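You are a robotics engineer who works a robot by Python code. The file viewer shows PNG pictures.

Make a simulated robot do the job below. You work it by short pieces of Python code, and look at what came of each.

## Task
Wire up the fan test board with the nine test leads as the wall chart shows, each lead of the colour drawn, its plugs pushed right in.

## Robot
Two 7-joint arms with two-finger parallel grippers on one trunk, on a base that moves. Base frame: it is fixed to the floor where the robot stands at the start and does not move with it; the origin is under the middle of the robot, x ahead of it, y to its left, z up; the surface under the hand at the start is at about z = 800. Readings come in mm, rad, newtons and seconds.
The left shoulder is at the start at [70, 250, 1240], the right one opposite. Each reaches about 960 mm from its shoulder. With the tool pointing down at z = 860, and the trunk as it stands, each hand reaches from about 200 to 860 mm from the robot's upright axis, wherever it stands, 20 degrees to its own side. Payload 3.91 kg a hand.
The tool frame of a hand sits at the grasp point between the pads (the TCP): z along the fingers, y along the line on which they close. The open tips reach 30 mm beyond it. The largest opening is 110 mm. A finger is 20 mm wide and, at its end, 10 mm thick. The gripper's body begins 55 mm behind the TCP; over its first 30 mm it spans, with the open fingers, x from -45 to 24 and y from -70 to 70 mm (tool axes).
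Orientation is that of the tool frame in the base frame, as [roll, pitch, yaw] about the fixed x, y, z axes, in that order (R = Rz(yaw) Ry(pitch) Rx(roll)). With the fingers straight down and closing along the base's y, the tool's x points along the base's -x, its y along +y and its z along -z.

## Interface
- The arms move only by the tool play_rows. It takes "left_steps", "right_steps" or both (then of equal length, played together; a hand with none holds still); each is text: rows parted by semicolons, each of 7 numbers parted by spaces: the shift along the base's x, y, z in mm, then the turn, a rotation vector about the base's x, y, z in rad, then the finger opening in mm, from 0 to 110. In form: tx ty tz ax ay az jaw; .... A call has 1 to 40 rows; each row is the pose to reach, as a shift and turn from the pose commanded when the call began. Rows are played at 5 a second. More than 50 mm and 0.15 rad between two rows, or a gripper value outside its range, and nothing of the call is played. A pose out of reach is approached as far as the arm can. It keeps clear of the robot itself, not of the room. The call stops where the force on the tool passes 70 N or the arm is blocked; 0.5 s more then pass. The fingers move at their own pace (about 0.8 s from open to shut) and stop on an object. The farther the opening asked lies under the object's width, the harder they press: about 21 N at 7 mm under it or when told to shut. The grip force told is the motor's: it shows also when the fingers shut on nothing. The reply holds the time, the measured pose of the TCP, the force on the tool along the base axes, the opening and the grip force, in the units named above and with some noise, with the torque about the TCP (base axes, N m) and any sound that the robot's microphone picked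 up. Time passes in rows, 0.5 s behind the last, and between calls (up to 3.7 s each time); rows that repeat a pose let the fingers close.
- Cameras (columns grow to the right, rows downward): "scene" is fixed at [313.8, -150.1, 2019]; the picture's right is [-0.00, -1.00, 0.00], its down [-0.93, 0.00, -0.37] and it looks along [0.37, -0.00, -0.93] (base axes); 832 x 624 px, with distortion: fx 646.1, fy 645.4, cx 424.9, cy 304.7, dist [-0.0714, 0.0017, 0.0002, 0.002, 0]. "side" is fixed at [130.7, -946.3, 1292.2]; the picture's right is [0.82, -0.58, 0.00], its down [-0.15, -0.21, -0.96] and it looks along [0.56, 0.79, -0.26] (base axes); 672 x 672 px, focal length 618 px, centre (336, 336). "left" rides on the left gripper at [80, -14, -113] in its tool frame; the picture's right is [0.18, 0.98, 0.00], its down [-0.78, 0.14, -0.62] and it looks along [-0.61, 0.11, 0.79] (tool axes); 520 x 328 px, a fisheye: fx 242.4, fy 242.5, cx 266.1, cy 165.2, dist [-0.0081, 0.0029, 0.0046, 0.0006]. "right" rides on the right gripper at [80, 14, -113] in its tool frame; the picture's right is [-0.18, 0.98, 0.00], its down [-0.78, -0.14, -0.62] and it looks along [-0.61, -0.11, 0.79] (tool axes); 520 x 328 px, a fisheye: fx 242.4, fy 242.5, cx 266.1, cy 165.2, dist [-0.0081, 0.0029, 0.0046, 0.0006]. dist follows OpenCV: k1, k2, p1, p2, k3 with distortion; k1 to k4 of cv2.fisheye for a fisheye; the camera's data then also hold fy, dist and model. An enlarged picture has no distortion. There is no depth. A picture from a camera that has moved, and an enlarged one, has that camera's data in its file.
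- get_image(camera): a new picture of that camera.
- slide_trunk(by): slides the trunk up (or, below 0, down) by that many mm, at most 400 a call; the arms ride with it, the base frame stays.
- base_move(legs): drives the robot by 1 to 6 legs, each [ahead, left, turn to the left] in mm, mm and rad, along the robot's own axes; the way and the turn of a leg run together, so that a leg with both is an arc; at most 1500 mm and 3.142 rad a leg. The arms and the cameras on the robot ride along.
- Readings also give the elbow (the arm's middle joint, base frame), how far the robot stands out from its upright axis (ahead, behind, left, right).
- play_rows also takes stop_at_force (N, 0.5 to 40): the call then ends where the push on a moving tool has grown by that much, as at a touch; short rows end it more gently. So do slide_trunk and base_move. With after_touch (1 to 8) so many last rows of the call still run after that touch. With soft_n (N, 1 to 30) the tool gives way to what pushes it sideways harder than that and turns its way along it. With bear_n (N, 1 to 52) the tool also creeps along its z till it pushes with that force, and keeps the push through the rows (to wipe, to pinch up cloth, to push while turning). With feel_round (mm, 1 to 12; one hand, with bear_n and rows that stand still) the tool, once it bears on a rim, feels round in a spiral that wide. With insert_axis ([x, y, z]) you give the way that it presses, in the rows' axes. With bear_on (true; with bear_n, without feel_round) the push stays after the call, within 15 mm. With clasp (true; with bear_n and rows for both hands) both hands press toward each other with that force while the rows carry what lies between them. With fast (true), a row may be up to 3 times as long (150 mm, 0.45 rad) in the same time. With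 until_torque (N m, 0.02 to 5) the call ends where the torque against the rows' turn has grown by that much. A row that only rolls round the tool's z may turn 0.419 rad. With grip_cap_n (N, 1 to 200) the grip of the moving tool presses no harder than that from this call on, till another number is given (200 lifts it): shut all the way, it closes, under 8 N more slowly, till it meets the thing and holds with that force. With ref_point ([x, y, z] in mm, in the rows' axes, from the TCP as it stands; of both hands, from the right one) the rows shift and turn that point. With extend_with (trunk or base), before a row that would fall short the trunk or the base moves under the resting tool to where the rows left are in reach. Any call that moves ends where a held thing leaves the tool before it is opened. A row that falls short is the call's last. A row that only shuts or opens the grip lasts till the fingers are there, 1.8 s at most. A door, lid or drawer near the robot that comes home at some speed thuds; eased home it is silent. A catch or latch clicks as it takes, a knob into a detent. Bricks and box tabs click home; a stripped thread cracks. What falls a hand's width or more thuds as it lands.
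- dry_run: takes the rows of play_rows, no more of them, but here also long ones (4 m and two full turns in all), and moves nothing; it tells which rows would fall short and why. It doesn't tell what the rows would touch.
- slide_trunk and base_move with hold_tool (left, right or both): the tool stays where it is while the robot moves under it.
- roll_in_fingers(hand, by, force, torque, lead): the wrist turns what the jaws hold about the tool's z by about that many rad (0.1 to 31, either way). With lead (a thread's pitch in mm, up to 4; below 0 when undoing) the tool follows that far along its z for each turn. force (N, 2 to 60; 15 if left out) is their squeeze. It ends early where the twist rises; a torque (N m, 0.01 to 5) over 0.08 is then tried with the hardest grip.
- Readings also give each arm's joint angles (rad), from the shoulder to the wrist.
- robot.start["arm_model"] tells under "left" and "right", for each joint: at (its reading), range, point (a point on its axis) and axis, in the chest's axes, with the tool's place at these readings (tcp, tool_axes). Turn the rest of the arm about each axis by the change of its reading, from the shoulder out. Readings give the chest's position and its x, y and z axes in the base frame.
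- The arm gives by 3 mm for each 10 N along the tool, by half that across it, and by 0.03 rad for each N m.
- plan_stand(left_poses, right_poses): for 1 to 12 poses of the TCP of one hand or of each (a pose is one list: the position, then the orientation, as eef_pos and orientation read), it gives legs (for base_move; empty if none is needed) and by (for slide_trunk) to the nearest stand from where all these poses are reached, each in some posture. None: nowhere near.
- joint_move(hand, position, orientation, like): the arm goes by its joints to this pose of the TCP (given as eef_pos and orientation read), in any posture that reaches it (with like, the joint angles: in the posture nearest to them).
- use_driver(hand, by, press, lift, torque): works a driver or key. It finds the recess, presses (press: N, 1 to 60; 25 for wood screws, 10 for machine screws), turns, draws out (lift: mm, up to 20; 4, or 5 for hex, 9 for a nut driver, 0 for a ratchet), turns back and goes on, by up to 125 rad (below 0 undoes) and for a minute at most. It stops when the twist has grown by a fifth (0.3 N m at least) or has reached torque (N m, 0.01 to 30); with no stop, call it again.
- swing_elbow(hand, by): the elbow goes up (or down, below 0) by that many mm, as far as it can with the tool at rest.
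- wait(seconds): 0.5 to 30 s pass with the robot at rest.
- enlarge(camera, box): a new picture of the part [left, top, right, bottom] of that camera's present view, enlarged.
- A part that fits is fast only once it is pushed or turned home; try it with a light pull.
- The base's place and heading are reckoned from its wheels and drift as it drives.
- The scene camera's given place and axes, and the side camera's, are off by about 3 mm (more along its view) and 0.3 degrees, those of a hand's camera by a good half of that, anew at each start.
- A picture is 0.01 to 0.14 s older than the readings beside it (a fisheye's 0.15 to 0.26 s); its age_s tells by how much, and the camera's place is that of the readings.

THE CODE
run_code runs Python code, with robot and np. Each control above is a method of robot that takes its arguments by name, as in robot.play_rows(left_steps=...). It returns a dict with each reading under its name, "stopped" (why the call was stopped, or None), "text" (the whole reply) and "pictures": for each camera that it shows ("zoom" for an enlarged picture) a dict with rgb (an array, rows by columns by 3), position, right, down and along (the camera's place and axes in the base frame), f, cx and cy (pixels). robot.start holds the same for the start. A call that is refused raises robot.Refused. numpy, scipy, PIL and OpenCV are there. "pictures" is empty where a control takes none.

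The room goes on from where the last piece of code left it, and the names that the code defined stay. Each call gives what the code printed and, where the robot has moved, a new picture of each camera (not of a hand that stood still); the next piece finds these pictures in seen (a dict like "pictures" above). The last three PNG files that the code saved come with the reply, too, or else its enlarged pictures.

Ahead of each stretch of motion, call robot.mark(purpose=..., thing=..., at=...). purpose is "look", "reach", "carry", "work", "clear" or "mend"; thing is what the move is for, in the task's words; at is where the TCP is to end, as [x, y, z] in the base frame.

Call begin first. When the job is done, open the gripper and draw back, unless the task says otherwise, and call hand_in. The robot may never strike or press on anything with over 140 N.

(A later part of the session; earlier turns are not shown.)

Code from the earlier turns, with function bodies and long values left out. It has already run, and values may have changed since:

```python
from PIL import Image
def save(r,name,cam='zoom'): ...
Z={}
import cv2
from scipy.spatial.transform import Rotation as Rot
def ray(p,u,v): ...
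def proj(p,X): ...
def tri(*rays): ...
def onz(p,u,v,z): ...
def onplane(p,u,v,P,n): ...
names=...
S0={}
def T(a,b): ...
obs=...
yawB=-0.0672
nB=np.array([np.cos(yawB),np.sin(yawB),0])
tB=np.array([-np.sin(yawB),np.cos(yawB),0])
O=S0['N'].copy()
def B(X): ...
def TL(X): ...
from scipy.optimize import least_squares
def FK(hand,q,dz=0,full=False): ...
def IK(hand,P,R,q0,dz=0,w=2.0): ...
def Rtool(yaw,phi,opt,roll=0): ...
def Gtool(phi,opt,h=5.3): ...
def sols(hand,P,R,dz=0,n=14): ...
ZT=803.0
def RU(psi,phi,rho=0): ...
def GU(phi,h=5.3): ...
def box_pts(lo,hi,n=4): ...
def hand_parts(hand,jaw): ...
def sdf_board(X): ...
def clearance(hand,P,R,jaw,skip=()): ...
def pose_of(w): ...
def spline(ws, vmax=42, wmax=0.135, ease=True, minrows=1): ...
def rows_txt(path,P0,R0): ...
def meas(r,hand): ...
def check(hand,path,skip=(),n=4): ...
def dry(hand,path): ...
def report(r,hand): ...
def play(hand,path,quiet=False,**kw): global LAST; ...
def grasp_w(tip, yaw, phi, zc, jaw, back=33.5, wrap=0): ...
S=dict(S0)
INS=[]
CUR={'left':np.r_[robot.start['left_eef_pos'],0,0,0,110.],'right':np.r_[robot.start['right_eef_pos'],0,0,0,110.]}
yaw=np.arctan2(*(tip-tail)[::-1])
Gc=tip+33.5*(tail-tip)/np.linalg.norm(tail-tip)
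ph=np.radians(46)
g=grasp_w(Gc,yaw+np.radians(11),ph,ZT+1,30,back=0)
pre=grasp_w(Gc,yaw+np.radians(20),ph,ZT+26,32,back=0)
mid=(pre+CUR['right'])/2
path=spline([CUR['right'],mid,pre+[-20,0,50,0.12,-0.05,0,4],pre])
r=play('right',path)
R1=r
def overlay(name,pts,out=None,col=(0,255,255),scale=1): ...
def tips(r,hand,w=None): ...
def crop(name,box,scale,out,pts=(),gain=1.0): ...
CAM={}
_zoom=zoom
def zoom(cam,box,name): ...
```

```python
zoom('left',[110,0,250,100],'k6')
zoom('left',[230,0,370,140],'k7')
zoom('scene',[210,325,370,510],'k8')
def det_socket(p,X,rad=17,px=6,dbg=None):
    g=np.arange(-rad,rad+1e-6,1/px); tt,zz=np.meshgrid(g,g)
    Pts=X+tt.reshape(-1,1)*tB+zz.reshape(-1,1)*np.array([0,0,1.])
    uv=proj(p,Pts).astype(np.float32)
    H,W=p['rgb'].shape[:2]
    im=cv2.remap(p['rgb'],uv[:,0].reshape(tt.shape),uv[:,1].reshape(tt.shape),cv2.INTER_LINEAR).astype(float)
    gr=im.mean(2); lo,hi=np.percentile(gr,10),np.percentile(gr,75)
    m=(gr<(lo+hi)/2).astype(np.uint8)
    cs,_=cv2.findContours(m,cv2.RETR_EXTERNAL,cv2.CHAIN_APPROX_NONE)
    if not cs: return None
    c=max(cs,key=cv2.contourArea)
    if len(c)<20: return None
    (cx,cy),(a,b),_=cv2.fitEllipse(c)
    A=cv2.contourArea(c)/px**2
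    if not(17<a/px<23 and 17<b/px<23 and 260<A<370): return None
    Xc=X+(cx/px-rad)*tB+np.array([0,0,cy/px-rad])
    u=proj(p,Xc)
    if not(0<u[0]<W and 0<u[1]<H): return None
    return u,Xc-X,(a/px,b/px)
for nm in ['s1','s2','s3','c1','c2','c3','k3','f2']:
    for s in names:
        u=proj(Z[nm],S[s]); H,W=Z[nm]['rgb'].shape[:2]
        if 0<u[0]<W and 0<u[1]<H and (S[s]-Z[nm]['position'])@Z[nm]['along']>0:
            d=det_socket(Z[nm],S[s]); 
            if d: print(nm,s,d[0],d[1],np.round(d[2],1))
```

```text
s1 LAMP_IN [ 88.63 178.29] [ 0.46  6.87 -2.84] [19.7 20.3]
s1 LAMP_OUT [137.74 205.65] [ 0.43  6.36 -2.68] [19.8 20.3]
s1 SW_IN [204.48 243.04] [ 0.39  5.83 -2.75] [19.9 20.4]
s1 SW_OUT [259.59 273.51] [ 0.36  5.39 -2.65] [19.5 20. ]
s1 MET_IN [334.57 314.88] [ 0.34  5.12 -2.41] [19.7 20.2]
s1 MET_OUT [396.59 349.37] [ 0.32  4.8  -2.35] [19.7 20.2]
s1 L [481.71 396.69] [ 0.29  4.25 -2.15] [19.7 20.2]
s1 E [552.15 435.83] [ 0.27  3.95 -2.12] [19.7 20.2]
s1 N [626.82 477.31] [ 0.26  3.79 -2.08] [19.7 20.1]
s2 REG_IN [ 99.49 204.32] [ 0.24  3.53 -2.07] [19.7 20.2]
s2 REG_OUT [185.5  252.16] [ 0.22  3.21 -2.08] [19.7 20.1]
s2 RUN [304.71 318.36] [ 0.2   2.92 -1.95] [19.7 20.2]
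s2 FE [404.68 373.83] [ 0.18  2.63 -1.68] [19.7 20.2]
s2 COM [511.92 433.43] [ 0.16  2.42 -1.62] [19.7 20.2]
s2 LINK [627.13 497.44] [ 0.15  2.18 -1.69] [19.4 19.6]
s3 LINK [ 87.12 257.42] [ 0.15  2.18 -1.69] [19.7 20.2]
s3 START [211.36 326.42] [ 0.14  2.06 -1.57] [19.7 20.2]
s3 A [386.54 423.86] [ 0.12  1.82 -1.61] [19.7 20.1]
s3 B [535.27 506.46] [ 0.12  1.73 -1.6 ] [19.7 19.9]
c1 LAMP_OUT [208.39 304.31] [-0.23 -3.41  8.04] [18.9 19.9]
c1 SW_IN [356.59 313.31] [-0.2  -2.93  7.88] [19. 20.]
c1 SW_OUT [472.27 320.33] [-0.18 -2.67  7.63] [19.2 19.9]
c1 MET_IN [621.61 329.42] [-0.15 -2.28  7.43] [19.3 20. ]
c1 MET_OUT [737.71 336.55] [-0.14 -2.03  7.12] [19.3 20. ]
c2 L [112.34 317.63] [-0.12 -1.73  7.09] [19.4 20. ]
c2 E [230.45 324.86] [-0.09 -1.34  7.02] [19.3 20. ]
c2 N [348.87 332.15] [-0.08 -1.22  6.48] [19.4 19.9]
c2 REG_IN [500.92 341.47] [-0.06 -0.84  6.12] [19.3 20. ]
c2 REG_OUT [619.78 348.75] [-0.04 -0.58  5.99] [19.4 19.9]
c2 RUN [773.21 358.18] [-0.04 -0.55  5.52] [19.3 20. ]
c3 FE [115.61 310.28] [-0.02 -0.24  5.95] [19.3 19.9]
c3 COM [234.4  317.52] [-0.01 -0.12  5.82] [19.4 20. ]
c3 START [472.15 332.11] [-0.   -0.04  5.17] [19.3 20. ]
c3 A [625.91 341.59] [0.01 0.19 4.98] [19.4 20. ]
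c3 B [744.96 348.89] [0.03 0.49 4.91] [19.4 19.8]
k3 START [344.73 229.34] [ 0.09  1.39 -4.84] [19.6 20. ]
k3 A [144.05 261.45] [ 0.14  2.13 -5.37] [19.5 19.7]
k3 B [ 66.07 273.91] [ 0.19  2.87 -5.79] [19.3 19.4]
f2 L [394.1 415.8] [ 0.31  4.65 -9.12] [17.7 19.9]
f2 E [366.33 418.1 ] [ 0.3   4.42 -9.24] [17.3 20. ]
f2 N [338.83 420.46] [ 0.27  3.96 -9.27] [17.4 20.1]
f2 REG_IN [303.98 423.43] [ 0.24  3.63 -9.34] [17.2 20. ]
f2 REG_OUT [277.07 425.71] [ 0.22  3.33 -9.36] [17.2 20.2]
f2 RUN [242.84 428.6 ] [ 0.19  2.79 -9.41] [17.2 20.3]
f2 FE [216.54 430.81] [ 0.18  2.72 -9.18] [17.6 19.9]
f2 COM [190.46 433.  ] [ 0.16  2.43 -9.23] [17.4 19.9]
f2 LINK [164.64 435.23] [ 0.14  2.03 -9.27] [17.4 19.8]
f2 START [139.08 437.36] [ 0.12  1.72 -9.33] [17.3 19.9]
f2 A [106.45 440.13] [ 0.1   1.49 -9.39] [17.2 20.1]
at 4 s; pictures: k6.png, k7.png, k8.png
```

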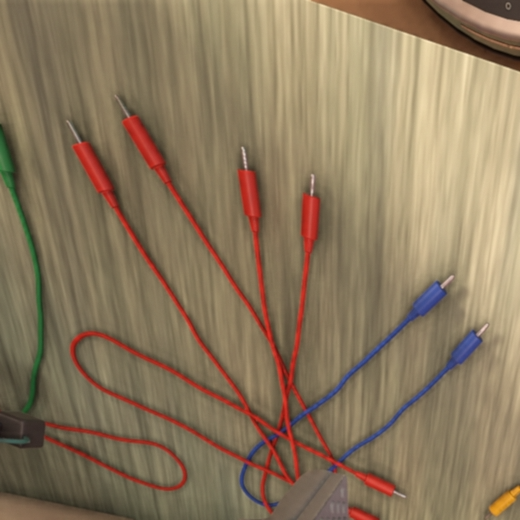

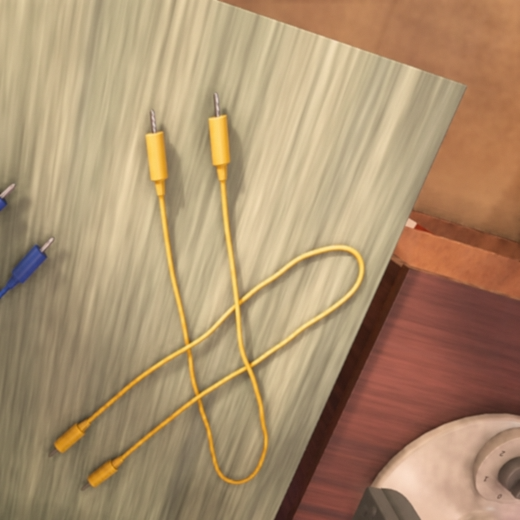

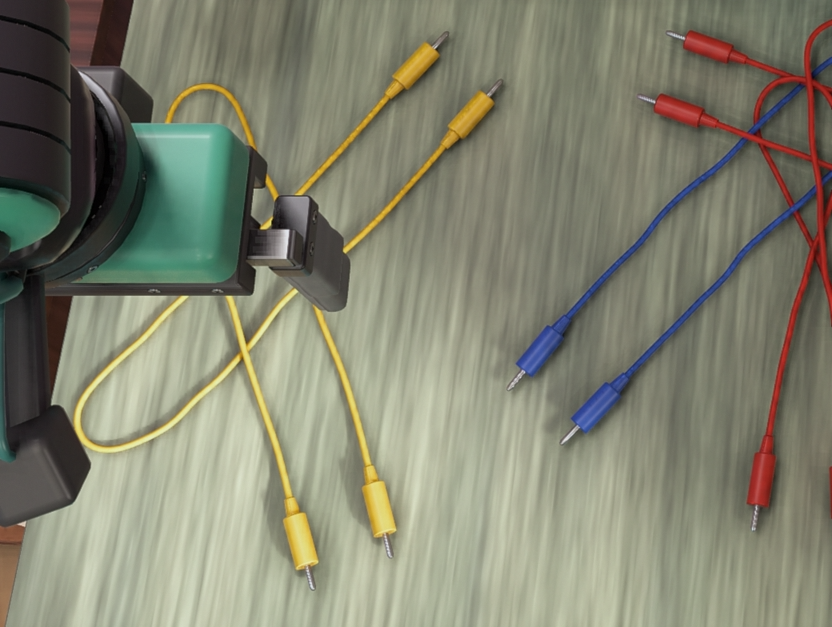

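```python
lib2=r'''
CAMS=['scene','side','left','right']
COR={c:np.zeros(6) for c in CAMS}
def corrected(p,cam,c=None):
    c=COR[cam] if c is None else c
    M=np.array([p['right'],p['down'],p['along']],float).T
    U,_,Vt=np.linalg.svd(M); M=U@Vt
    q=dict(p); q['position']=np.array(p['position'])+M@c[:3]
    M2=M@Rot.from_rotvec(c[3:]).as_matrix()
    q['right'],q['down'],q['along']=M2.T
    return q
def C(name): return corrected(Z[name],CAM[name])
GAP=np.array([0,1,0,1,0,1,0,0,1,0,1,0,0,0,0,1,0])
def sockets(b):
    # b: x,y,z of N, yaw, pitch a, gap b
    t=-np.r_[0,np.cumsum(np.where(GAP==1,b[5],b[4]))]; t=t-t[8]
    tv=np.array([-np.sin(b[3]),np.cos(b[3]),0])
    return {n:b[:3]+ti*tv for n,ti in zip(names,t)}
def lite(p): return {k:v for k,v in p.items() if k!='rgb'}
def add(name,uv,target,sig=0.4):
    OBS.append((CAM[name],lite(Z[name]),np.array(uv,float),target,sig,name))
def BA(verbose=True):
    global BP,S,O,nB,tB,yawB
    ids=sorted({o[3] for o in OBS if isinstance(o[3],str) and o[3] not in names})
    for i in ids:
        if i not in PT: PT[i]=tri(*[ray(o[1],*o[2]) for o in OBS if isinstance(o[3],str) and o[3]==i])[0]
    x0=np.r_[np.concatenate([COR[c] for c in CAMS]),BP,np.concatenate([PT[i] for i in ids])]
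    groups={}
    for k,o in enumerate(OBS): groups.setdefault(id(o[1]) if 0 else (o[5],tuple(o[1]['position']),o[1]['cx'],o[1]['cy']),[]).append(k)
    def f(x,det=False):
        cor={c:x[6*i:6*i+6] for i,c in enumerate(CAMS)}; SS=sockets(x[24:30]); pts={i:x[30+3*k:33+3*k] for k,i in enumerate(ids)}; pts.update(SS)
        res=np.zeros((len(OBS),2))
        for ks in groups.values():
            o=OBS[ks[0]]; q=corrected(o[1],o[0],cor[o[0]])
            X=np.array([pts[OBS[k][3]] if isinstance(OBS[k][3],str) else OBS[k][3] for k in ks])
            dep=(X-q['position'])@q['along']
            res[ks]=(np.atleast_2d(proj(q,X))-np.array([OBS[k][2] for k in ks]))*(dep/q['f'])[:,None]
        if det: return res
        out=[(res/np.array([o[4] for o in OBS])[:,None]).ravel()]
        for c in CAMS:
            s=np.r_[3,3,5,[.005]*3] if c in('scene','side') else np.r_[[1.8]*3,[.003]*3]
            out.append(cor[c]/s)
        out.append([(pts[i][2]-ZP)/0.4 for i in ids if i.startswith('flat')])
        out.append([((SS[s]-X)@v)/sg for s,X,v,sg in TOUCH])
        return np.concatenate(out)
    s=least_squares(f,x0,x_scale='jac',loss='soft_l1',f_scale=2)
    x=s.x
    for i,c in enumerate(CAMS): COR[c]=x[6*i:6*i+6]
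    BP=x[24:30]; S=sockets(BP); O=S['N']; yawB=BP[3]
    nB=np.array([np.cos(yawB),np.sin(yawB),0]); tB=np.array([-np.sin(yawB),np.cos(yawB),0])
    for k,i in enumerate(ids): PT[i]=x[30+3*k:33+3*k]
    if verbose:
        cov=np.linalg.inv(s.jac.T@s.jac)
        for c in CAMS: print(c,COR[c][:3],np.degrees(COR[c][3:]))
        print('board',BP[:3],round(BP[3],5),BP[4:],'sd',np.sqrt(np.diag(cov))[24:27],np.sqrt(cov[27,27]))
        res=f(x,True)
        for nm in dict.fromkeys(o[5] for o in OBS):
            ks=[k for k,o in enumerate(OBS) if o[5]==nm]; print('  ',nm,len(ks),'mean',res[ks].mean(0),'max',np.abs(res[ks]).max().round(2),end=';')
        print()
def add_sockets(nm,sig=0.4,which=None):
    q=C(nm); n=0
    for s in which or names:
        if (S[s]-q['position'])@q['along']<=20 or s in INS: continue
        u=proj(q,S[s]); H,W=q['rgb'].shape[:2]
        if 0<u[0]<W and 0<u[1]<H:
            d=det_socket(q,S[s])
            if d: add(nm,d[0],s,sig); n+=1
    return n
'''
exec(lib2)
OBS=[];PT={};TOUCH=[];ZP=806.
BP=np.r_[S0['N'],yawB,40.9,52.6]
for nm in ['s1','s2','s3','c1','c2','c3']: add_sockets(nm,0.3)
add_sockets('k3',0.3); add_sockets('f2',1.0)
for k,(a,b) in obs.items():
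    if 'tip' in k or 'tail' in k:
        add(a[0],a[1:],k,0.5); add(b[0],b[1:],k,0.5)
add('k2',(325/1.6,211/1.6),'ry tail',.5); add('k2',(710/1.6,251/1.6),'rx tail',.5)
for k,uv in [('rc tip',(116,95)),('rb tip',(243,147)),('ra tip',(313,174)),('b2 tip',(452,276)),('b1 tip',(487,324))]: add('k6',uv,k,.8)
for k,uv in [('r2 tip',(44,172)),('r1 tip',(83,167)),('g1 tip',(166,187)),('rc tip',(241,158)),('rb tip',(314,153)),('ra tip',(358,152)),('b2 tip',(449,178)),('b1 tip',(473,201))]: add('f2',uv,k,1.2)
for k,a,b,c in [('ya tip',(216,93),(313,590),(24,384)),('yb tip',(153,110),(390,558),(87,404))]:
    add('k7',a,k,.8); add('k8',b,k,.6); add('y1',c,k,.6)
P,R=meas(R1,'right'); w=32/2+.5
add('k1c',(571,289),P+R@[10,w,30],.4); add('k1c',(713,219),P+R@[-10,w,30],.5); add('k1c',(333,373),P+R@[-10,-w,30],.5)
add('k2',(465/1.6,466/1.6),P+R@[10,w,30],.4); add('k2',(175/1.6,513/1.6),P+R@[10,-w,30],.4); add('k2',(212/1.6,660/1.6),P+R@[-10,-w,30],.6)
P,R=meas(R1,'left'); w=110.1/2+.5
add('k4',(189,552),P+R@[10,w,30],.5); add('k4',(284,550),P+R@[-10,w,30],.5)
P,R=meas(robot.start,'right'); w=110.4/2+.5
add('f1',(351,307),P+R@[10,-w,30],.5); add('f1',(389,392),P+R@[-10,-w,30],.6)
BA()
for k,v in PT.items(): print(k,v)
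```

```text
scene [0.11 3.17 0.08] [-0.03 -0.14 -0.1 ]
side [-1.05  1.07 -2.69] [-0.06  0.13  0.2 ]
left [-0.15  1.22  0.75] [-0.11  0.02 -0.12]
right [-1.48 -0.14 -0.87] [-0.32  0.01 -0.08]
board [ 784.09 -125.13  875.18] -0.06659 [41.09 52.82] sd [0.61 0.46 0.3 ] 0.0012014560650921735
   s1 9 mean [0.   0.01] max 0.07;   s2 6 mean [-0.01 -0.01] max 0.04;   s3 4 mean [-0.07 -0.06] max 0.14;   c1 5 mean [-0.01  0.02] max 0.08;   c2 6 mean [0.02 0.  ] max 0.18;   c3 5 mean [0.08 0.  ] max 0.19;   k3 3 mean [ 0.05 -0.13] max 0.14;   f2 19 mean [-0.08  0.13] max 2.88;   p1 4 mean [0.02 0.02] max 0.34;   q1 4 mean [-0.15  0.02] max 0.33;   p2 10 mean [0.01 0.02] max 0.68;   q2 10 mean [ 0.03 -0.01] max 0.64;   p3 4 mean [0.1  0.14] max 0.52;   q3 4 mean [-0.24 -0.1 ] max 0.71;   k2 5 mean [-0.06  0.12] max 0.71;   k6 5 mean [ 0.11 -0.03] max 0.75;   k7 2 mean [-0.25  0.19] max 0.33;   k8 2 mean [-0.1  0.1] max 0.16;   y1 2 mean [-0.04  0.02] max 0.06;   k1c 3 mean [0.2  0.07] max 0.81;   k4 2 mean [ 0.01 -0.25] max 0.42;   f1 2 mean [ 0.17 -0.23] max 0.47;
b1 tail [563.4   23.63 806.11]
b1 tip [522.33  54.88 806.07]
b2 tail [530.73 -10.86 805.99]
b2 tip [492.39  23.47 805.9 ]
g1 tip [ 443.62 -308.63  805.74]
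r1 tail [ 457.12 -397.89  805.83]
r1 tip [ 405.42 -394.17  805.45]
r2 tip [ 401.01 -441.03  805.37]
ra tail [497.47 -91.3  805.7 ]
ra tip [446.24 -83.89 805.74]
rb tail [ 491.24 -130.72  805.83]
rb tip [ 439.11 -132.83  805.54]
rc tail [ 471.53 -191.39  806.33]
rc tip [ 426.17 -216.29  805.37]
rx tail [ 674.53 -481.14  806.67]
rx tip [ 670.89 -532.7   806.09]
ry tail [ 633.53 -452.85  806.97]
ry tip [ 612.1  -500.04  805.82]
ya tip [414.86 154.13 805.57]
yb tip [431.66 113.83 805.97]
at 4 s; pictures: none, as the robot has not moved
```

```python
ZT=800.0
_sdf=sdf_board
def sdf_board(X):
    X=np.atleast_2d(X); L=_sdf(X+[0,0,4.5]); d=-(X-O)@nB; t=(X-O)@tB
    for s in INS:
        q=np.c_[np.hypot(t-(S[s]-O)@tB,X[:,2]-S[s][2])-6,d-42]
        L['plug '+s]=np.linalg.norm(np.maximum(q,0),axis=1)+np.minimum(q.max(1),0)
    return L
tip=PT['ry tip'][:2]; tail=PT['ry tail'][:2]; yaw=np.arctan2(*(tip-tail)[::-1]); print(np.degrees(yaw))
Gc=tip+33.5*(tail-tip)/np.linalg.norm(tail-tip)
g=grasp_w(Gc,yaw+np.radians(8),ph,ZT+0.3,26,back=0)
path=spline([CUR['right'],g],vmax=10,wmax=.07); check('right',path)
cl=g.copy(); cl[6]=0
r=play('right',np.vstack([path,g])); 
if not r['stopped'] and abs(r['right_force'][2])<8:
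    r=play('right',[cl,cl])
R2=r
zoom('side',[385,500,497,612],'k1'); zoom('right',[225,75,325,175],'k2')
```

```text
-114.41649143090899
clear: [(0.3, 'fing', 'table', 5), (10.3, 'wrist', 'shaft', 5), (17.9, 'wrist', 'stator', 5), (27.1, 'cam', 'table', 5)]
t 6.0 stopped None | P [ 628.9 -455.8  828.7] err [-1.19 -0.3   0.37] rot err mrad [-0.02  4.05  1.7 ] F [1.3, 0.3, 0.2] M [0.0, 0.0, 0.0] w 26.5 g 0.1
   q [1.115, 0.682, -1.536, 1.192, -2.34, 1.824, -0.707] elbow [361.7, -488.6, 1101.9] trunk [-675.0, 265.0]
   > right joints allow a turn about the tool's z of: [3.84, -2.443]
t 6.8 stopped None | P [ 629.  -455.8  829. ] err [-1.09 -0.3   0.67] rot err mrad [-0.02  4.05  1.7 ] F [0.4, 0.3, -0.4] M [-0.01, -0.01, -0.01] w 10.6 g 20.8
   q [1.115, 0.682, -1.536, 1.192, -2.339, 1.826, -0.707] elbow [361.7, -488.6, 1101.9] trunk [-675.0, 265.0]
   > right joints allow a turn about the tool's z of: [3.84, -2.443]
at 7 s; pictures: scene, right, side, k1.png, k2.png
```

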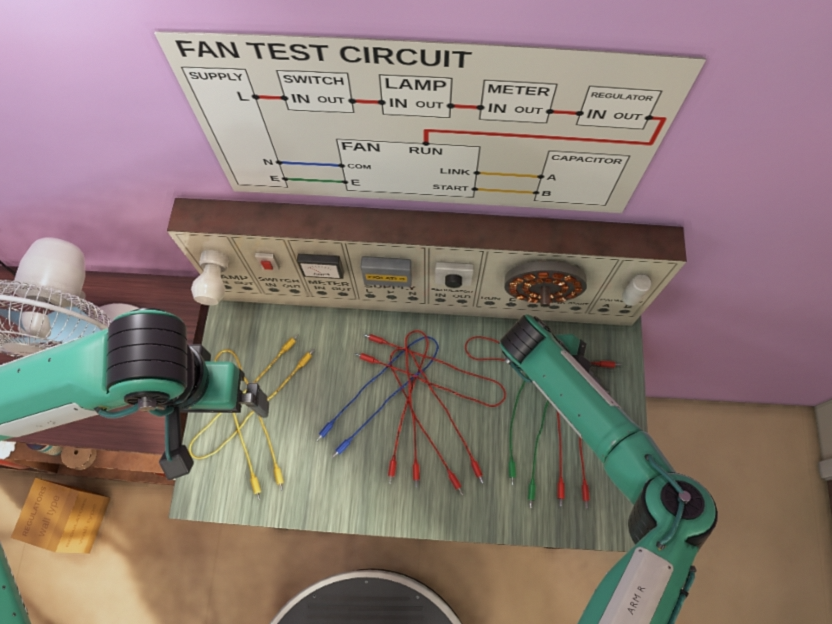

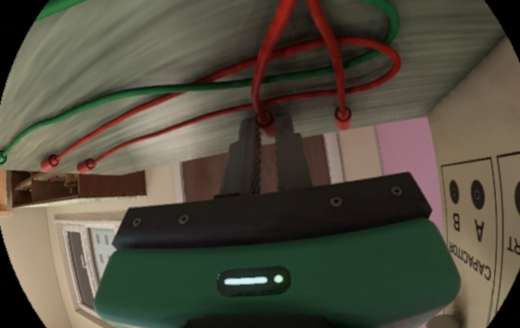

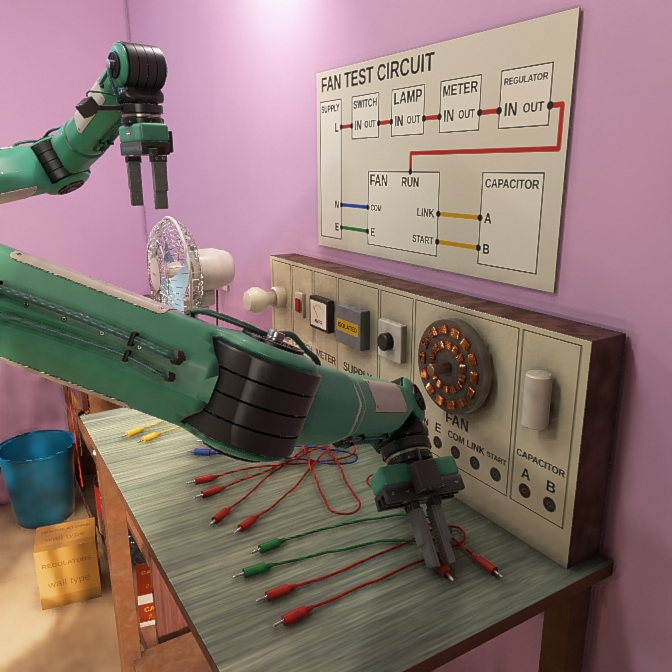

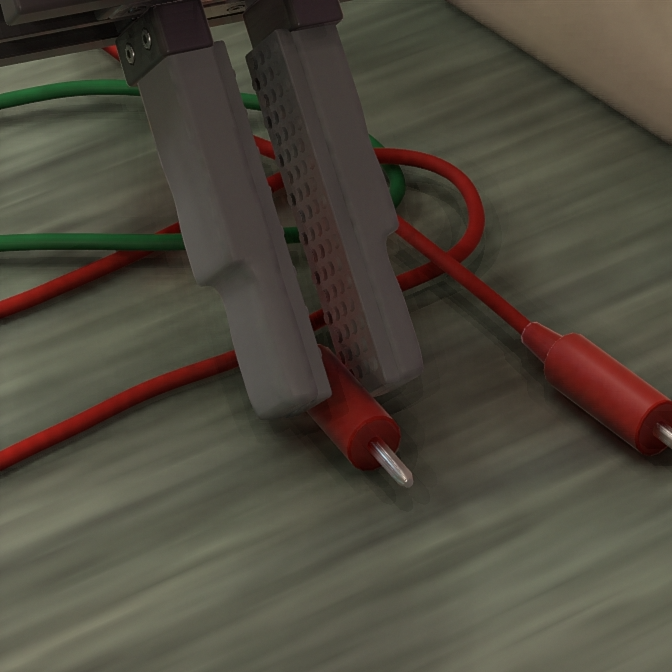

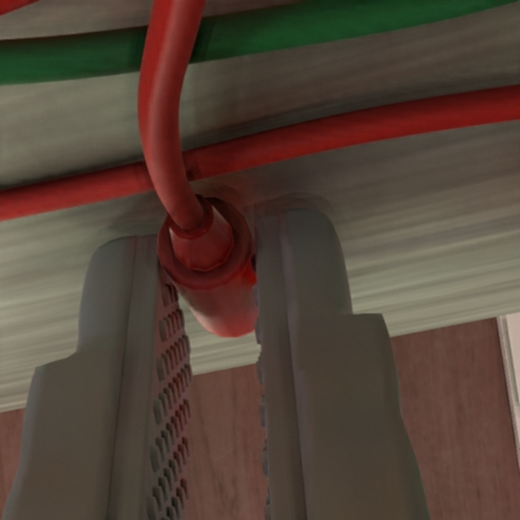

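```python
def dirU(phi): return np.array([-np.cos(phi)*np.sign(phi),0,abs(np.sin(phi))])
def plug_pts(tip,d):
    d=d/np.linalg.norm(d); a=np.cross(d,[0,0,1.]); a/=np.linalg.norm(a); b=np.cross(a,d); out=[]
    for s,rr in [(0.5,1.0),(14,2),(14,6),(42,6),(42,3.6),(52,2.8)]:
        out.append(np.array([tip-s*d+rr*(np.cos(t)*a+np.sin(t)*b) for t in np.linspace(0,2*np.pi,25)]))
    return out
def draw_plug(name,tip,d,out=None,extra=(),scale=1,gain=1.0):
    q=C(name); im=cv2.resize(np.clip(q['rgb']*gain,0,255).astype(np.uint8),None,fx=scale,fy=scale,interpolation=cv2.INTER_CUBIC).copy()
    for c in plug_pts(tip,d):
        for u in (proj(q,c)+.5)*scale-.5:
            cv2.circle(im,(int(round(u[0])),int(round(u[1]))),0,(0,255,255),-1)
    for X in extra:
        u=(proj(q,X)+.5)*scale-.5; cv2.drawMarker(im,(int(round(u[0])),int(round(u[1]))),(255,255,0),cv2.MARKER_CROSS,7,1)
    Image.fromarray(im).save((out or name)+'.png')
P,R=meas(R2,'right')
tp=onplane(C('k1'),409,484,P,R[:,1]); fc=onplane(C('k1'),375,443,P,R[:,1]); print(tp,fc,R.T@(tp-P),R.T@(fc-P), GU(ph)+33.5*dirU(ph))
tp=onz(C('k1'),409,484,806); print(tp,R.T@(tp-P))
d=R@dirU(ph); tp=P+R@(GU(ph)+33.5*dirU(ph)); tp[2]=806
draw_plug('k1',tp,d,gain=1.5); draw_plug('k2',tp,d,gain=1.5,scale=1.5)
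```

```text
[ 614.81 -503.97  808.48] [ 618.74 -490.55  808.35] [-20.07   0.    50.4 ] [-10.27   0.    40.42] [-17.08   0.    50.42]
[ 617.31 -501.69  806.  ] [-16.28   1.77  50.04]
at 7 s; pictures: k1.png, k2.png
```

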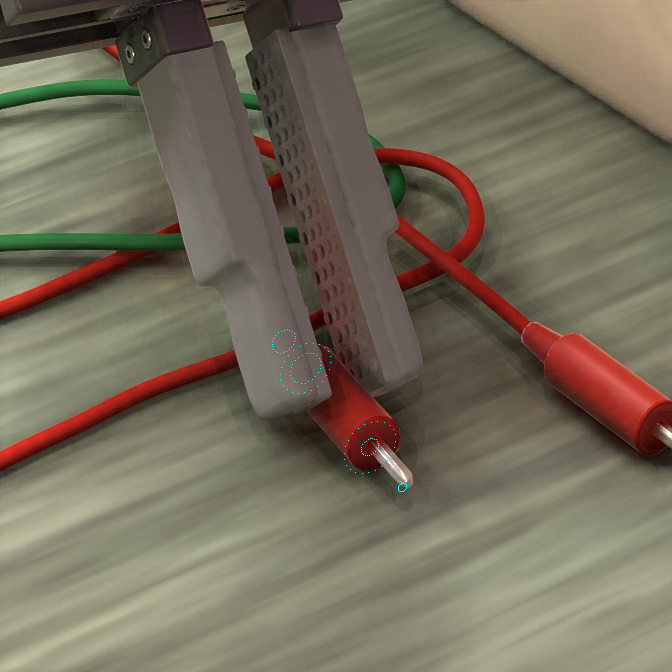

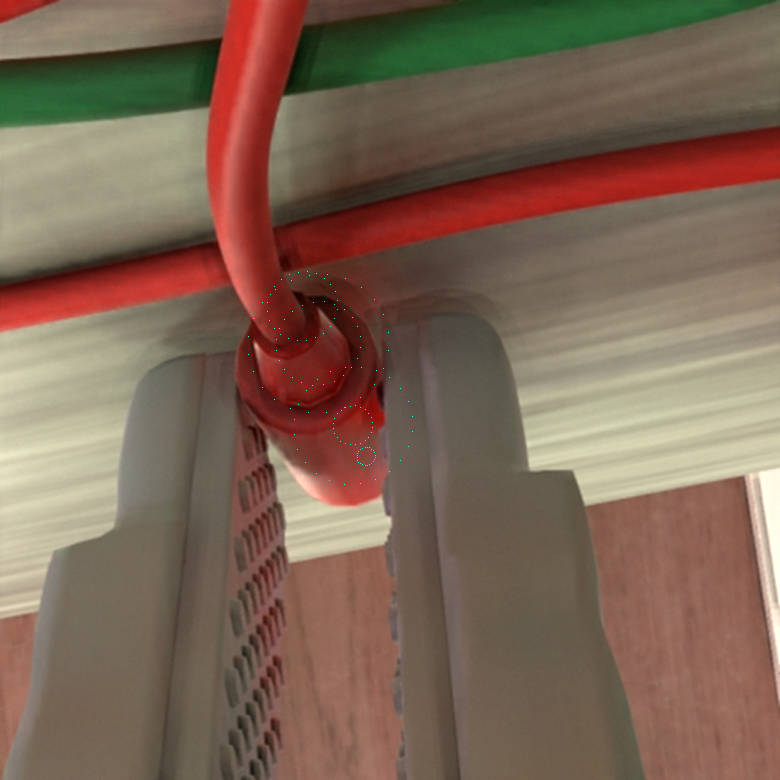

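```python
def ins_w(sock,tipT,phi,gap,wrap=0,rho=0,dpsi=0,jaw=0):
    psi=yawB+dpsi+(np.pi if phi<0 else 0)+wrap*2*np.pi
    return np.r_[S[sock]-gap*nB-RU(psi,phi,rho)@tipT,psi,phi,rho,jaw]
tipT=GU(ph,6.3)+33.5*dirU(ph)
w=ins_w('REG_OUT',tipT,ph,8); c=CUR['right']
print(w, clearance('right',*pose_of(ins_w('REG_OUT',tipT,ph,-14)),11)[:4])
path=spline([c,c+[-3,2,22,0.15,0,0,0],np.r_[645,-375,905,-1.1,ph,0,0],np.r_[680,-260,908,-0.4,ph,0,0],w+np.r_[-22*nB[:2],3,-0.03,0,0,0],w]); print(len(path)); check('right',path)
robot.mark(purpose='carry',thing='red lead plug to REGULATOR OUT',at=ins_w('REG_OUT',tipT,ph,-14)[:3].tolist())
r=play('right',path); R3=r
def zoom_at(cam,X,size,name):
    base=seen_base(cam); u=proj(corrected(base,cam),X); H,W=base['rgb'].shape[:2]
    a=size/2; b=a*H/W if cam=='scene' else a
    return zoom(cam,[int(max(0,u[0]-a)),int(max(0,u[1]-b)),int(min(W,u[0]+a)),int(min(H,u[1]+b))],name)
def seen_base(cam):
    return robot.start['pictures'][cam] if cam in('scene','side') else robot.get_image(camera=cam)['pictures'][cam]
X=S['REG_OUT']-15*nB
zoom_at('side',X,80,'v1'); zoom_at('scene',X,100,'v2'); zoom_at('right',X,110,'v3')
```

```text
[ 721.84 -215.1   896.91   -0.07    0.8     0.      0.  ] [(5.6, 'fing', 'face'), (32.3, 'box', 'knob'), (36.0, 'body', 'stator'), (37.7, 'box', 'reg')]
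16
clear: [(7.9, 'fing', 'table', 0), (11.7, 'wrist', 'shaft', 0), (25.7, 'wrist', 'stator', 0), (27.6, 'fing', 'face', 15)]
t 11.1 stopped None | P [ 722.1 -215.5  896.8] err [ 0.26 -0.4  -0.11] rot err mrad [0.6  2.82 1.42] F [1.4, 0.1, 0.2] M [-0.01, -0.03, -0.02] w 10.6 g 21.5
   q [1.325, 0.691, -1.775, 1.642, -2.665, 0.984, -1.655] elbow [380.4, -489.3, 1158.1] trunk [-675.0, 265.0]
   > right joints allow a turn about the tool's z of: [5.236, -1.92]
at 11 s; pictures: scene, right, side, v1.png, v2.png, v3.png
```

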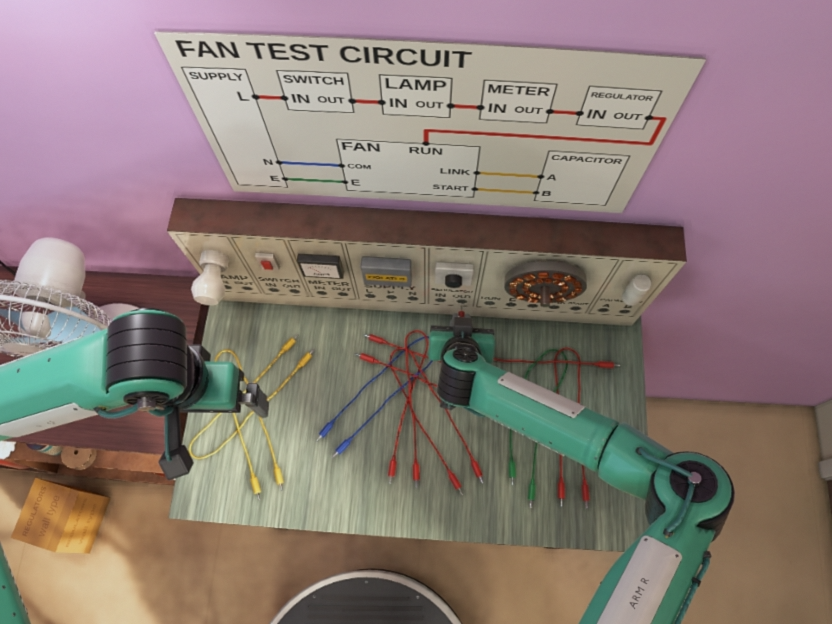

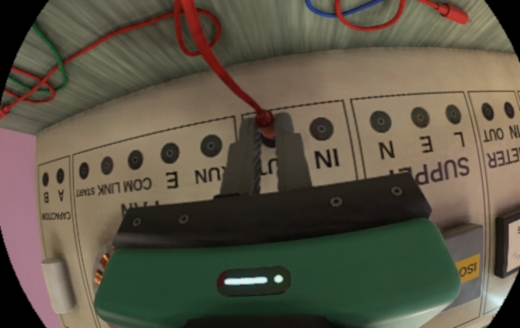

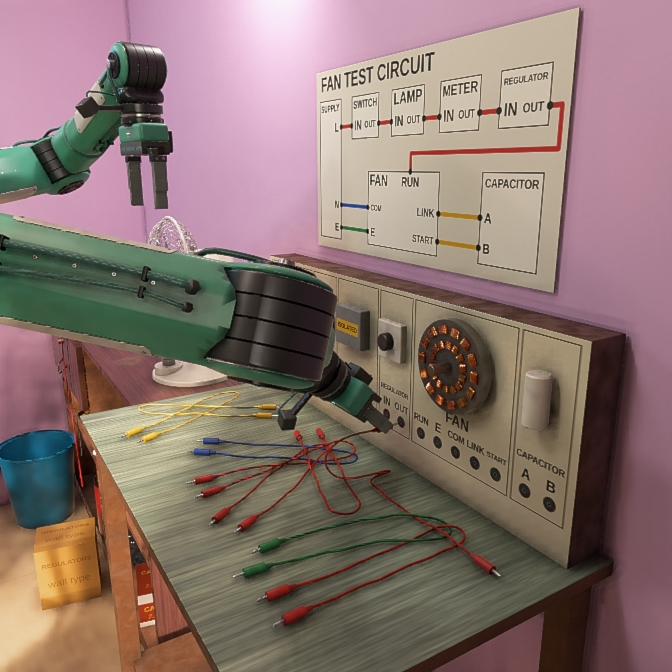

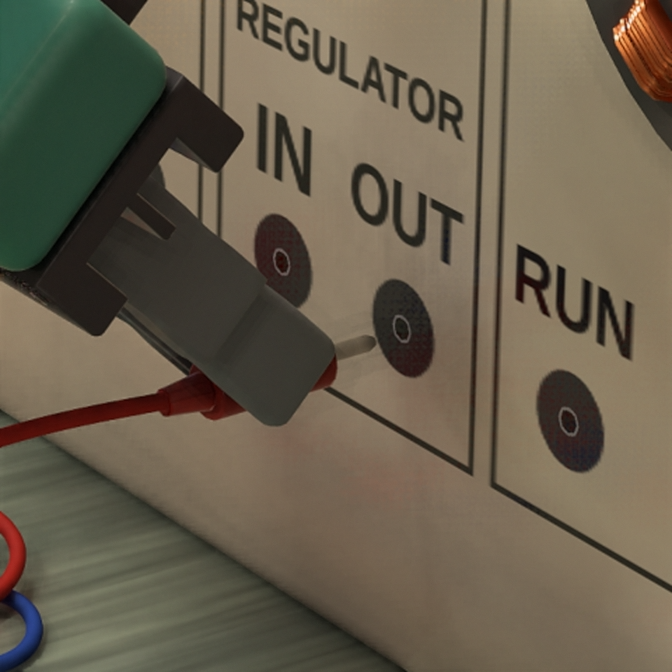

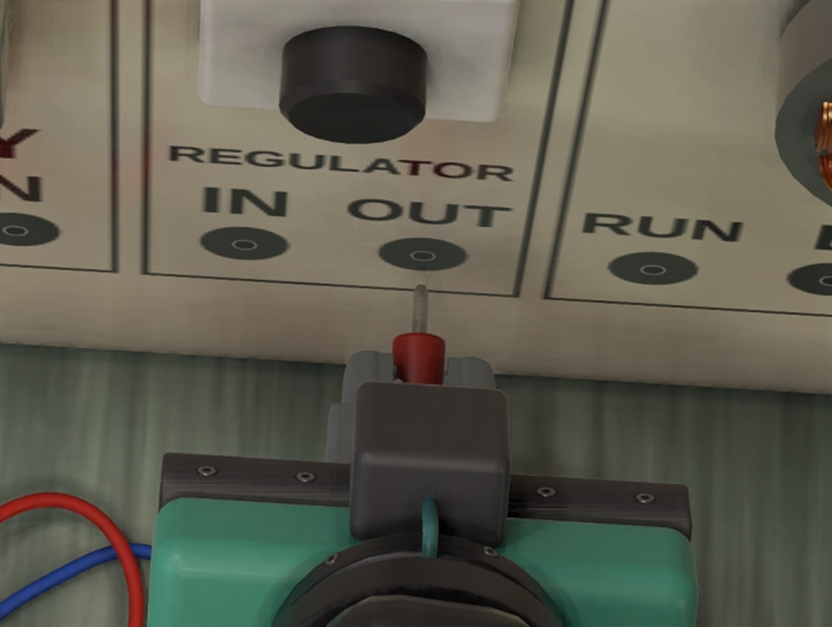

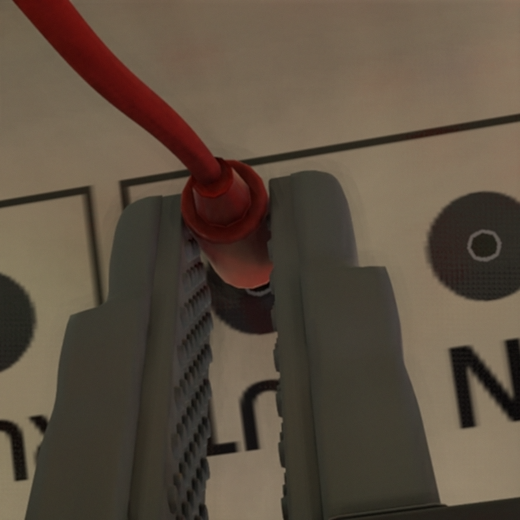

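```python
zoom('right',[300,70,470,180],'v4'); zoom('right',[70,110,240,220],'v5')
print(add_sockets('v4',0.3),add_sockets('v5',0.3))
BA()
def BB(X,s): d=np.array(X)-S[s]; return np.array([d@nB,d@tB,d[2]])
X,e=tri(ray(C('v1'),375.5,342),ray(C('v2'),421,285)); print('tip',BB(X,'REG_OUT'),e)
Xt,e=tri(ray(C('v1'),161,403),ray(C('v3'),212,175)); print('tail',BB(Xt,'REG_OUT'),e)
P,R=meas(R3,'right'); print('pred',BB(P+R@tipT,'REG_OUT'),'tip in tool',R.T@(X-P),tipT,'tail in tool',R.T@(Xt-P))
draw_plug('v1',X,X-Xt,extra=[S['REG_OUT']],gain=1.4);draw_plug('v2',X,X-Xt,extra=[S['REG_OUT']],gain=1.3);draw_plug('v3',X,X-Xt,extra=[S['REG_OUT']],scale=1.5,gain=1.6)
```

```text
4 5
scene [0.51 1.29 2.91] [-0.14 -0.09 -0.12]
side [-0.04  0.53 -2.46] [-0.15  0.12  0.26]
left [-1.22  0.65  1.31] [-0.1  -0.03 -0.17]
right [-0.46  0.61 -0.18] [-0.24 -0.18 -0.14]
board [ 783.89 -126.75  874.31] -0.06602 [40.99 52.74] sd [0.43 0.3  0.26] 0.0009923554790845284
   s1 9 mean [0.03 0.05] max 0.11;   s2 6 mean [0.05 0.11] max 0.13;   s3 4 mean [-0.08  0.04] max 0.17;   c1 5 mean [0.05 0.02] max 0.1;   c2 6 mean [ 0.09 -0.03] max 0.23;   c3 5 mean [-0.02 -0.07] max 0.14;   k3 3 mean [-0.24 -1.33] max 1.38;   f2 19 mean [-0.48  0.05] max 3.4;   p1 4 mean [ 0.13 -0.  ] max 0.45;   q1 4 mean [-0.22  0.15] max 0.41;   p2 10 mean [ 0.12 -0.01] max 0.63;   q2 10 mean [-0.03  0.08] max 0.53;   p3 4 mean [0.2  0.01] max 0.69;   q3 4 mean [-0.16 -0.13] max 0.49;   k2 5 mean [-0.5  -0.35] max 1.12;   k6 5 mean [ 0.13 -0.05] max 0.67;   k7 2 mean [-0.41  0.18] max 0.49;   k8 2 mean [-0.23  0.22] max 0.28;   y1 2 mean [0.08 0.02] max 0.09;   k1c 3 mean [-0.48 -0.79] max 1.3;   k4 2 mean [-1.36 -1.12] max 1.43;   f1 2 mean [-0.44 -0.82] max 1.1;   v4 4 mean [0.78 0.71] max 1.21;   v5 5 mean [0.08 0.18] max 0.4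;
tip [-7.07 -0.08 -1.35] [0.1346595498506889, 0.1346595498511927]
tail [-59.05   0.02  -1.83] [0.3752466947737092, 0.37524669477377826]
pred [-7.73  1.15  0.62] tip in tool [-16.85  -1.23  51.57] [-17.8    0.    49.72] tail in tool [19.71 -1.08 14.62]
at 11 s; pictures: v1.png, v2.png, v3.png
```

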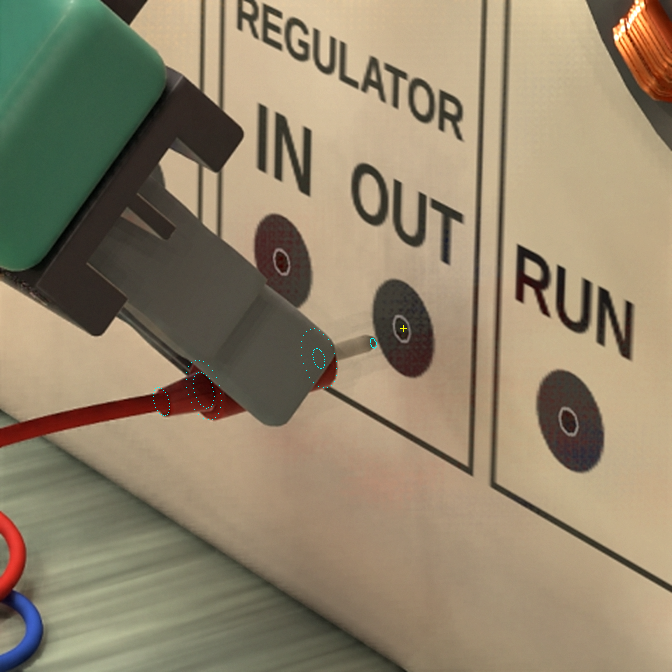

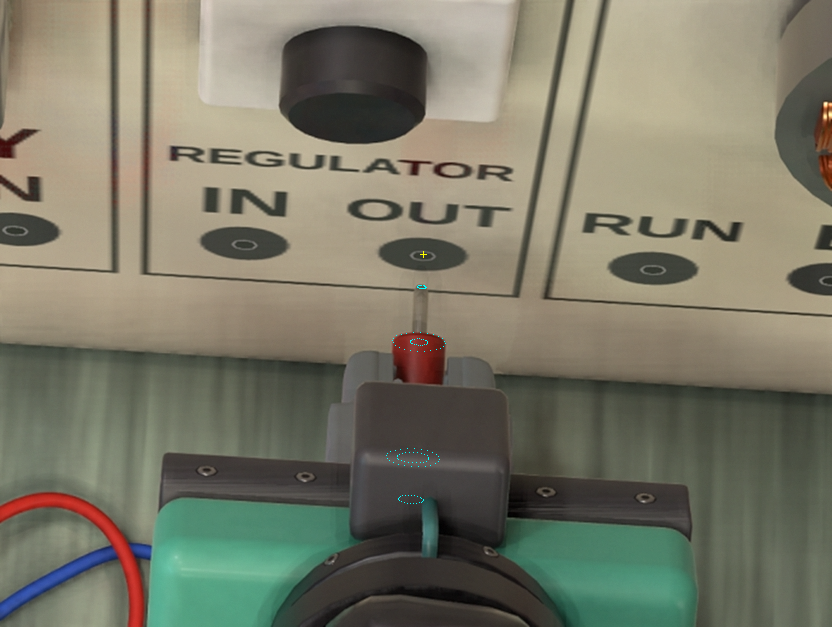

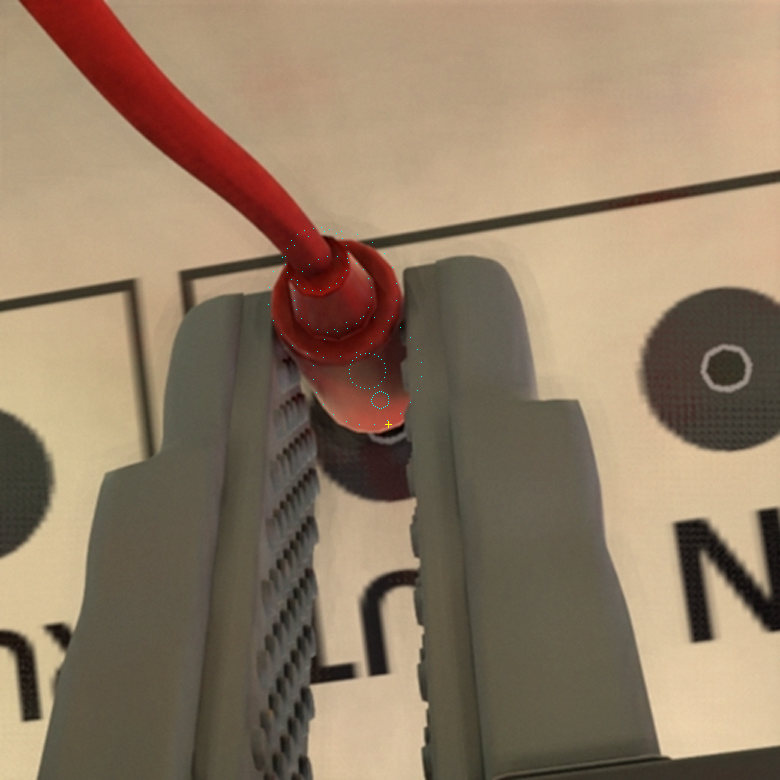

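```python
c=CUR['right'].copy()
def off(c,dn=0,dt=0,dz=0,jaw=None):
    w=c.copy(); w[:3]+=dn*nB+dt*tB+np.array([0,0,dz])
    if jaw is not None: w[6]=jaw
    return w
robot.mark(purpose='work',thing='push red plug into REGULATOR OUT',at=off(c,21,0,1.2)[:3].tolist())
path=[off(c,dn,0,1.2) for dn in [2.5,5,7,9,11,13,15,17,19,20.5,22,23,24]]
r=play('right',path,stop_at_force=10)
P,R=meas(r,'right'); print((P-meas(R3,'right')[0])@np.c_[nB,tB,[0,0,1]])
X=S['REG_OUT']-15*nB
zoom_at('side',X,80,'v1'); zoom_at('scene',X,100,'v2'); zoom_at('right',X,110,'v3')
```

```text
t 14.1 stopped stopped in row 13 (right hand): the force on the tool changed by as much as was asked; the commanded pose now lies on the row's line, as far along as the tool got | P [ 738.8 -217.8  897.5] err [0. 0. 0.] rot err mrad [-1.41  5.96 -1.87] F [-1.5, -1.6, -1.4] M [-0.01, 0.09, -0.05] w 10.6 g 21.7
   q [1.347, 0.665, -1.791, 1.583, -2.625, 0.953, -1.676] elbow [385.4, -480.3, 1163.3] trunk [-676.0, 264.0]
   > right joints allow a turn about the tool's z of: [5.236, -1.92]
   > stopped in row 13 (right hand): the force on the tool changed by as much as was asked; the commanded pose now lies on the row's line, as far along as the tool got
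[16.82 -1.19  0.7 ]
at 14 s; pictures: scene, right, side, v1.png, v2.png, v3.png
```

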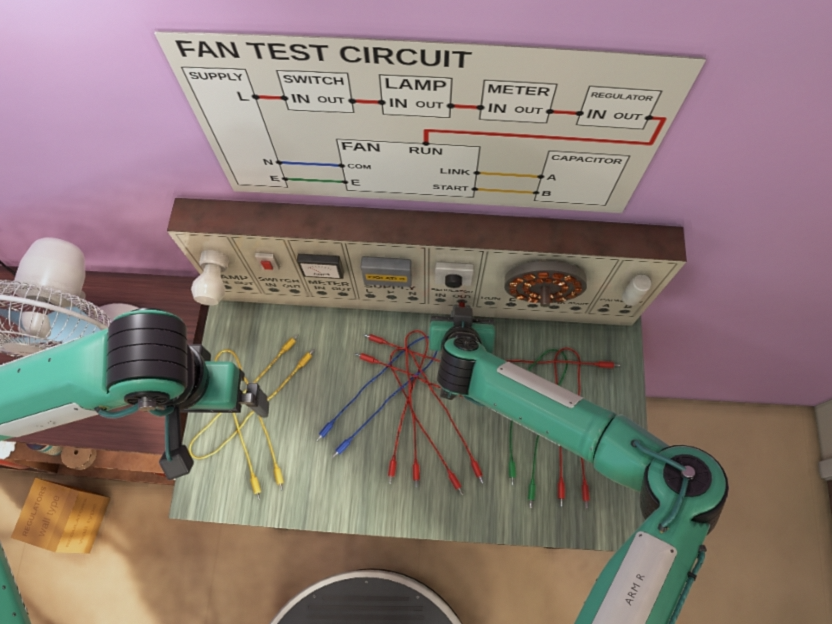

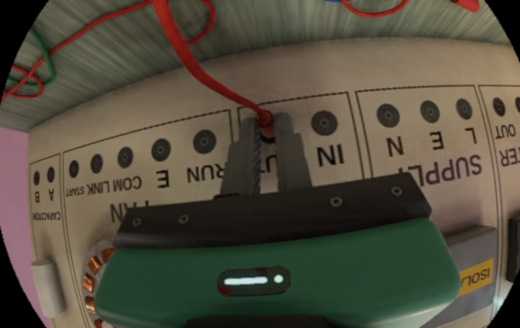

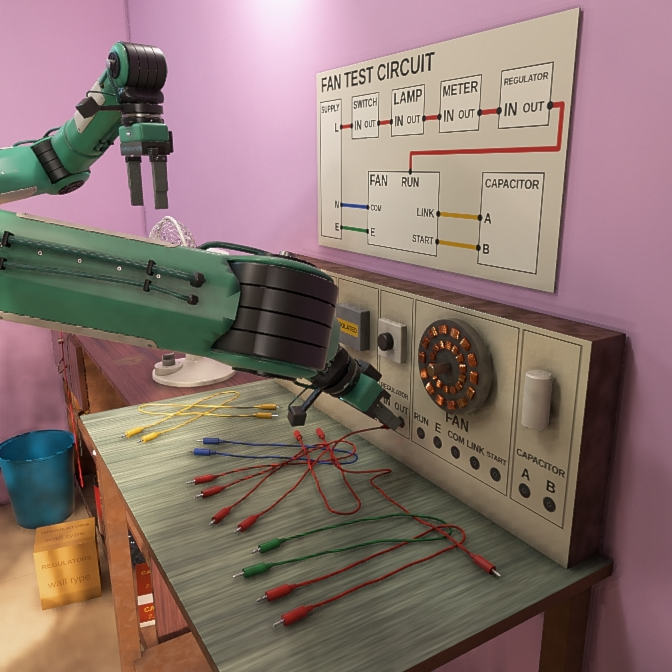

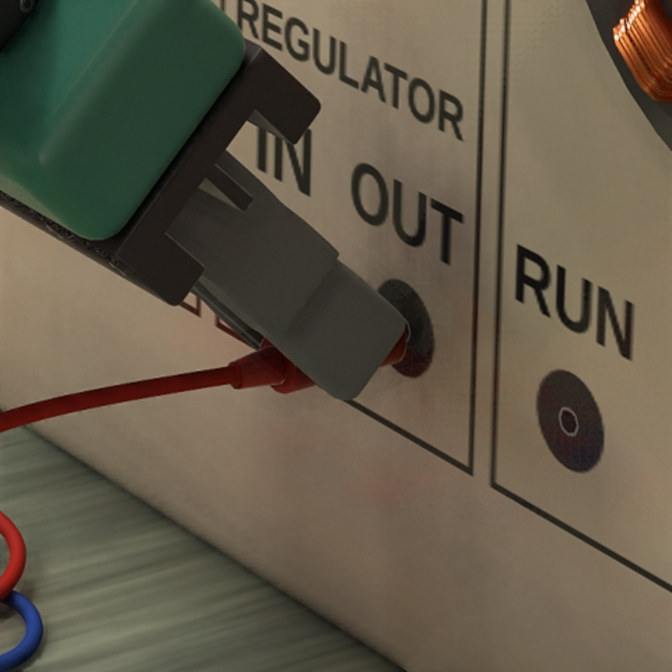

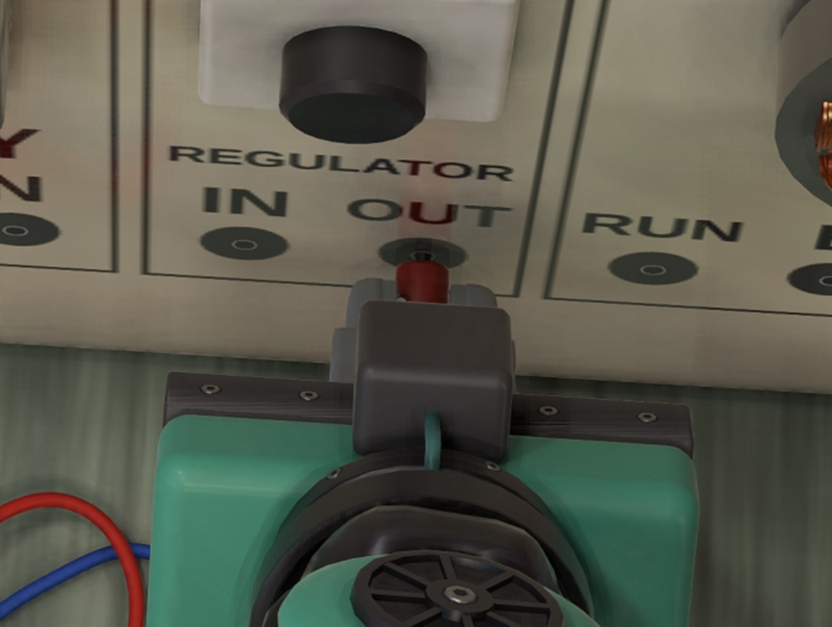

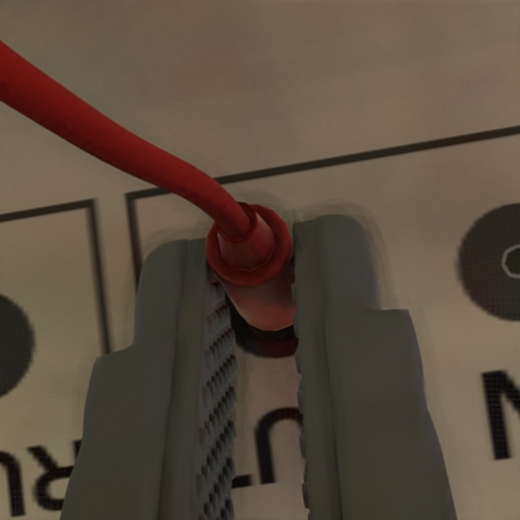

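```python
c=CUR['right'].copy()
path=[off(c,dn,0,0) for dn in [2.5,5,7,8.5,8.5,8.5]]
r=play('right',path)
P,R=meas(r,'right'); print((P-meas(R3,'right')[0])@np.c_[nB,tB,[0,0,1]])
zoom_at('side',X,80,'v1'); zoom_at('scene',X,100,'v2')
```

```text
t 15.5 stopped None | P [ 743.1 -216.7  898.8] err [-4.18  1.66  1.3 ] rot err mrad [-2.36 13.04 -2.29] F [-13.1, -2.4, 1.2] M [-0.01, 0.28, -0.14] w 10.6 g 21.1
   q [1.349, 0.656, -1.791, 1.56, -2.604, 0.942, -1.693] elbow [391.1, -478.2, 1165.6] trunk [-676.0, 264.0]
   > right joints allow a turn about the tool's z of: [5.236, -1.92]
   > heard: snap
[21.03  0.19  2.  ]
at 16 s; pictures: scene, right, side, v1.png, v2.png
```

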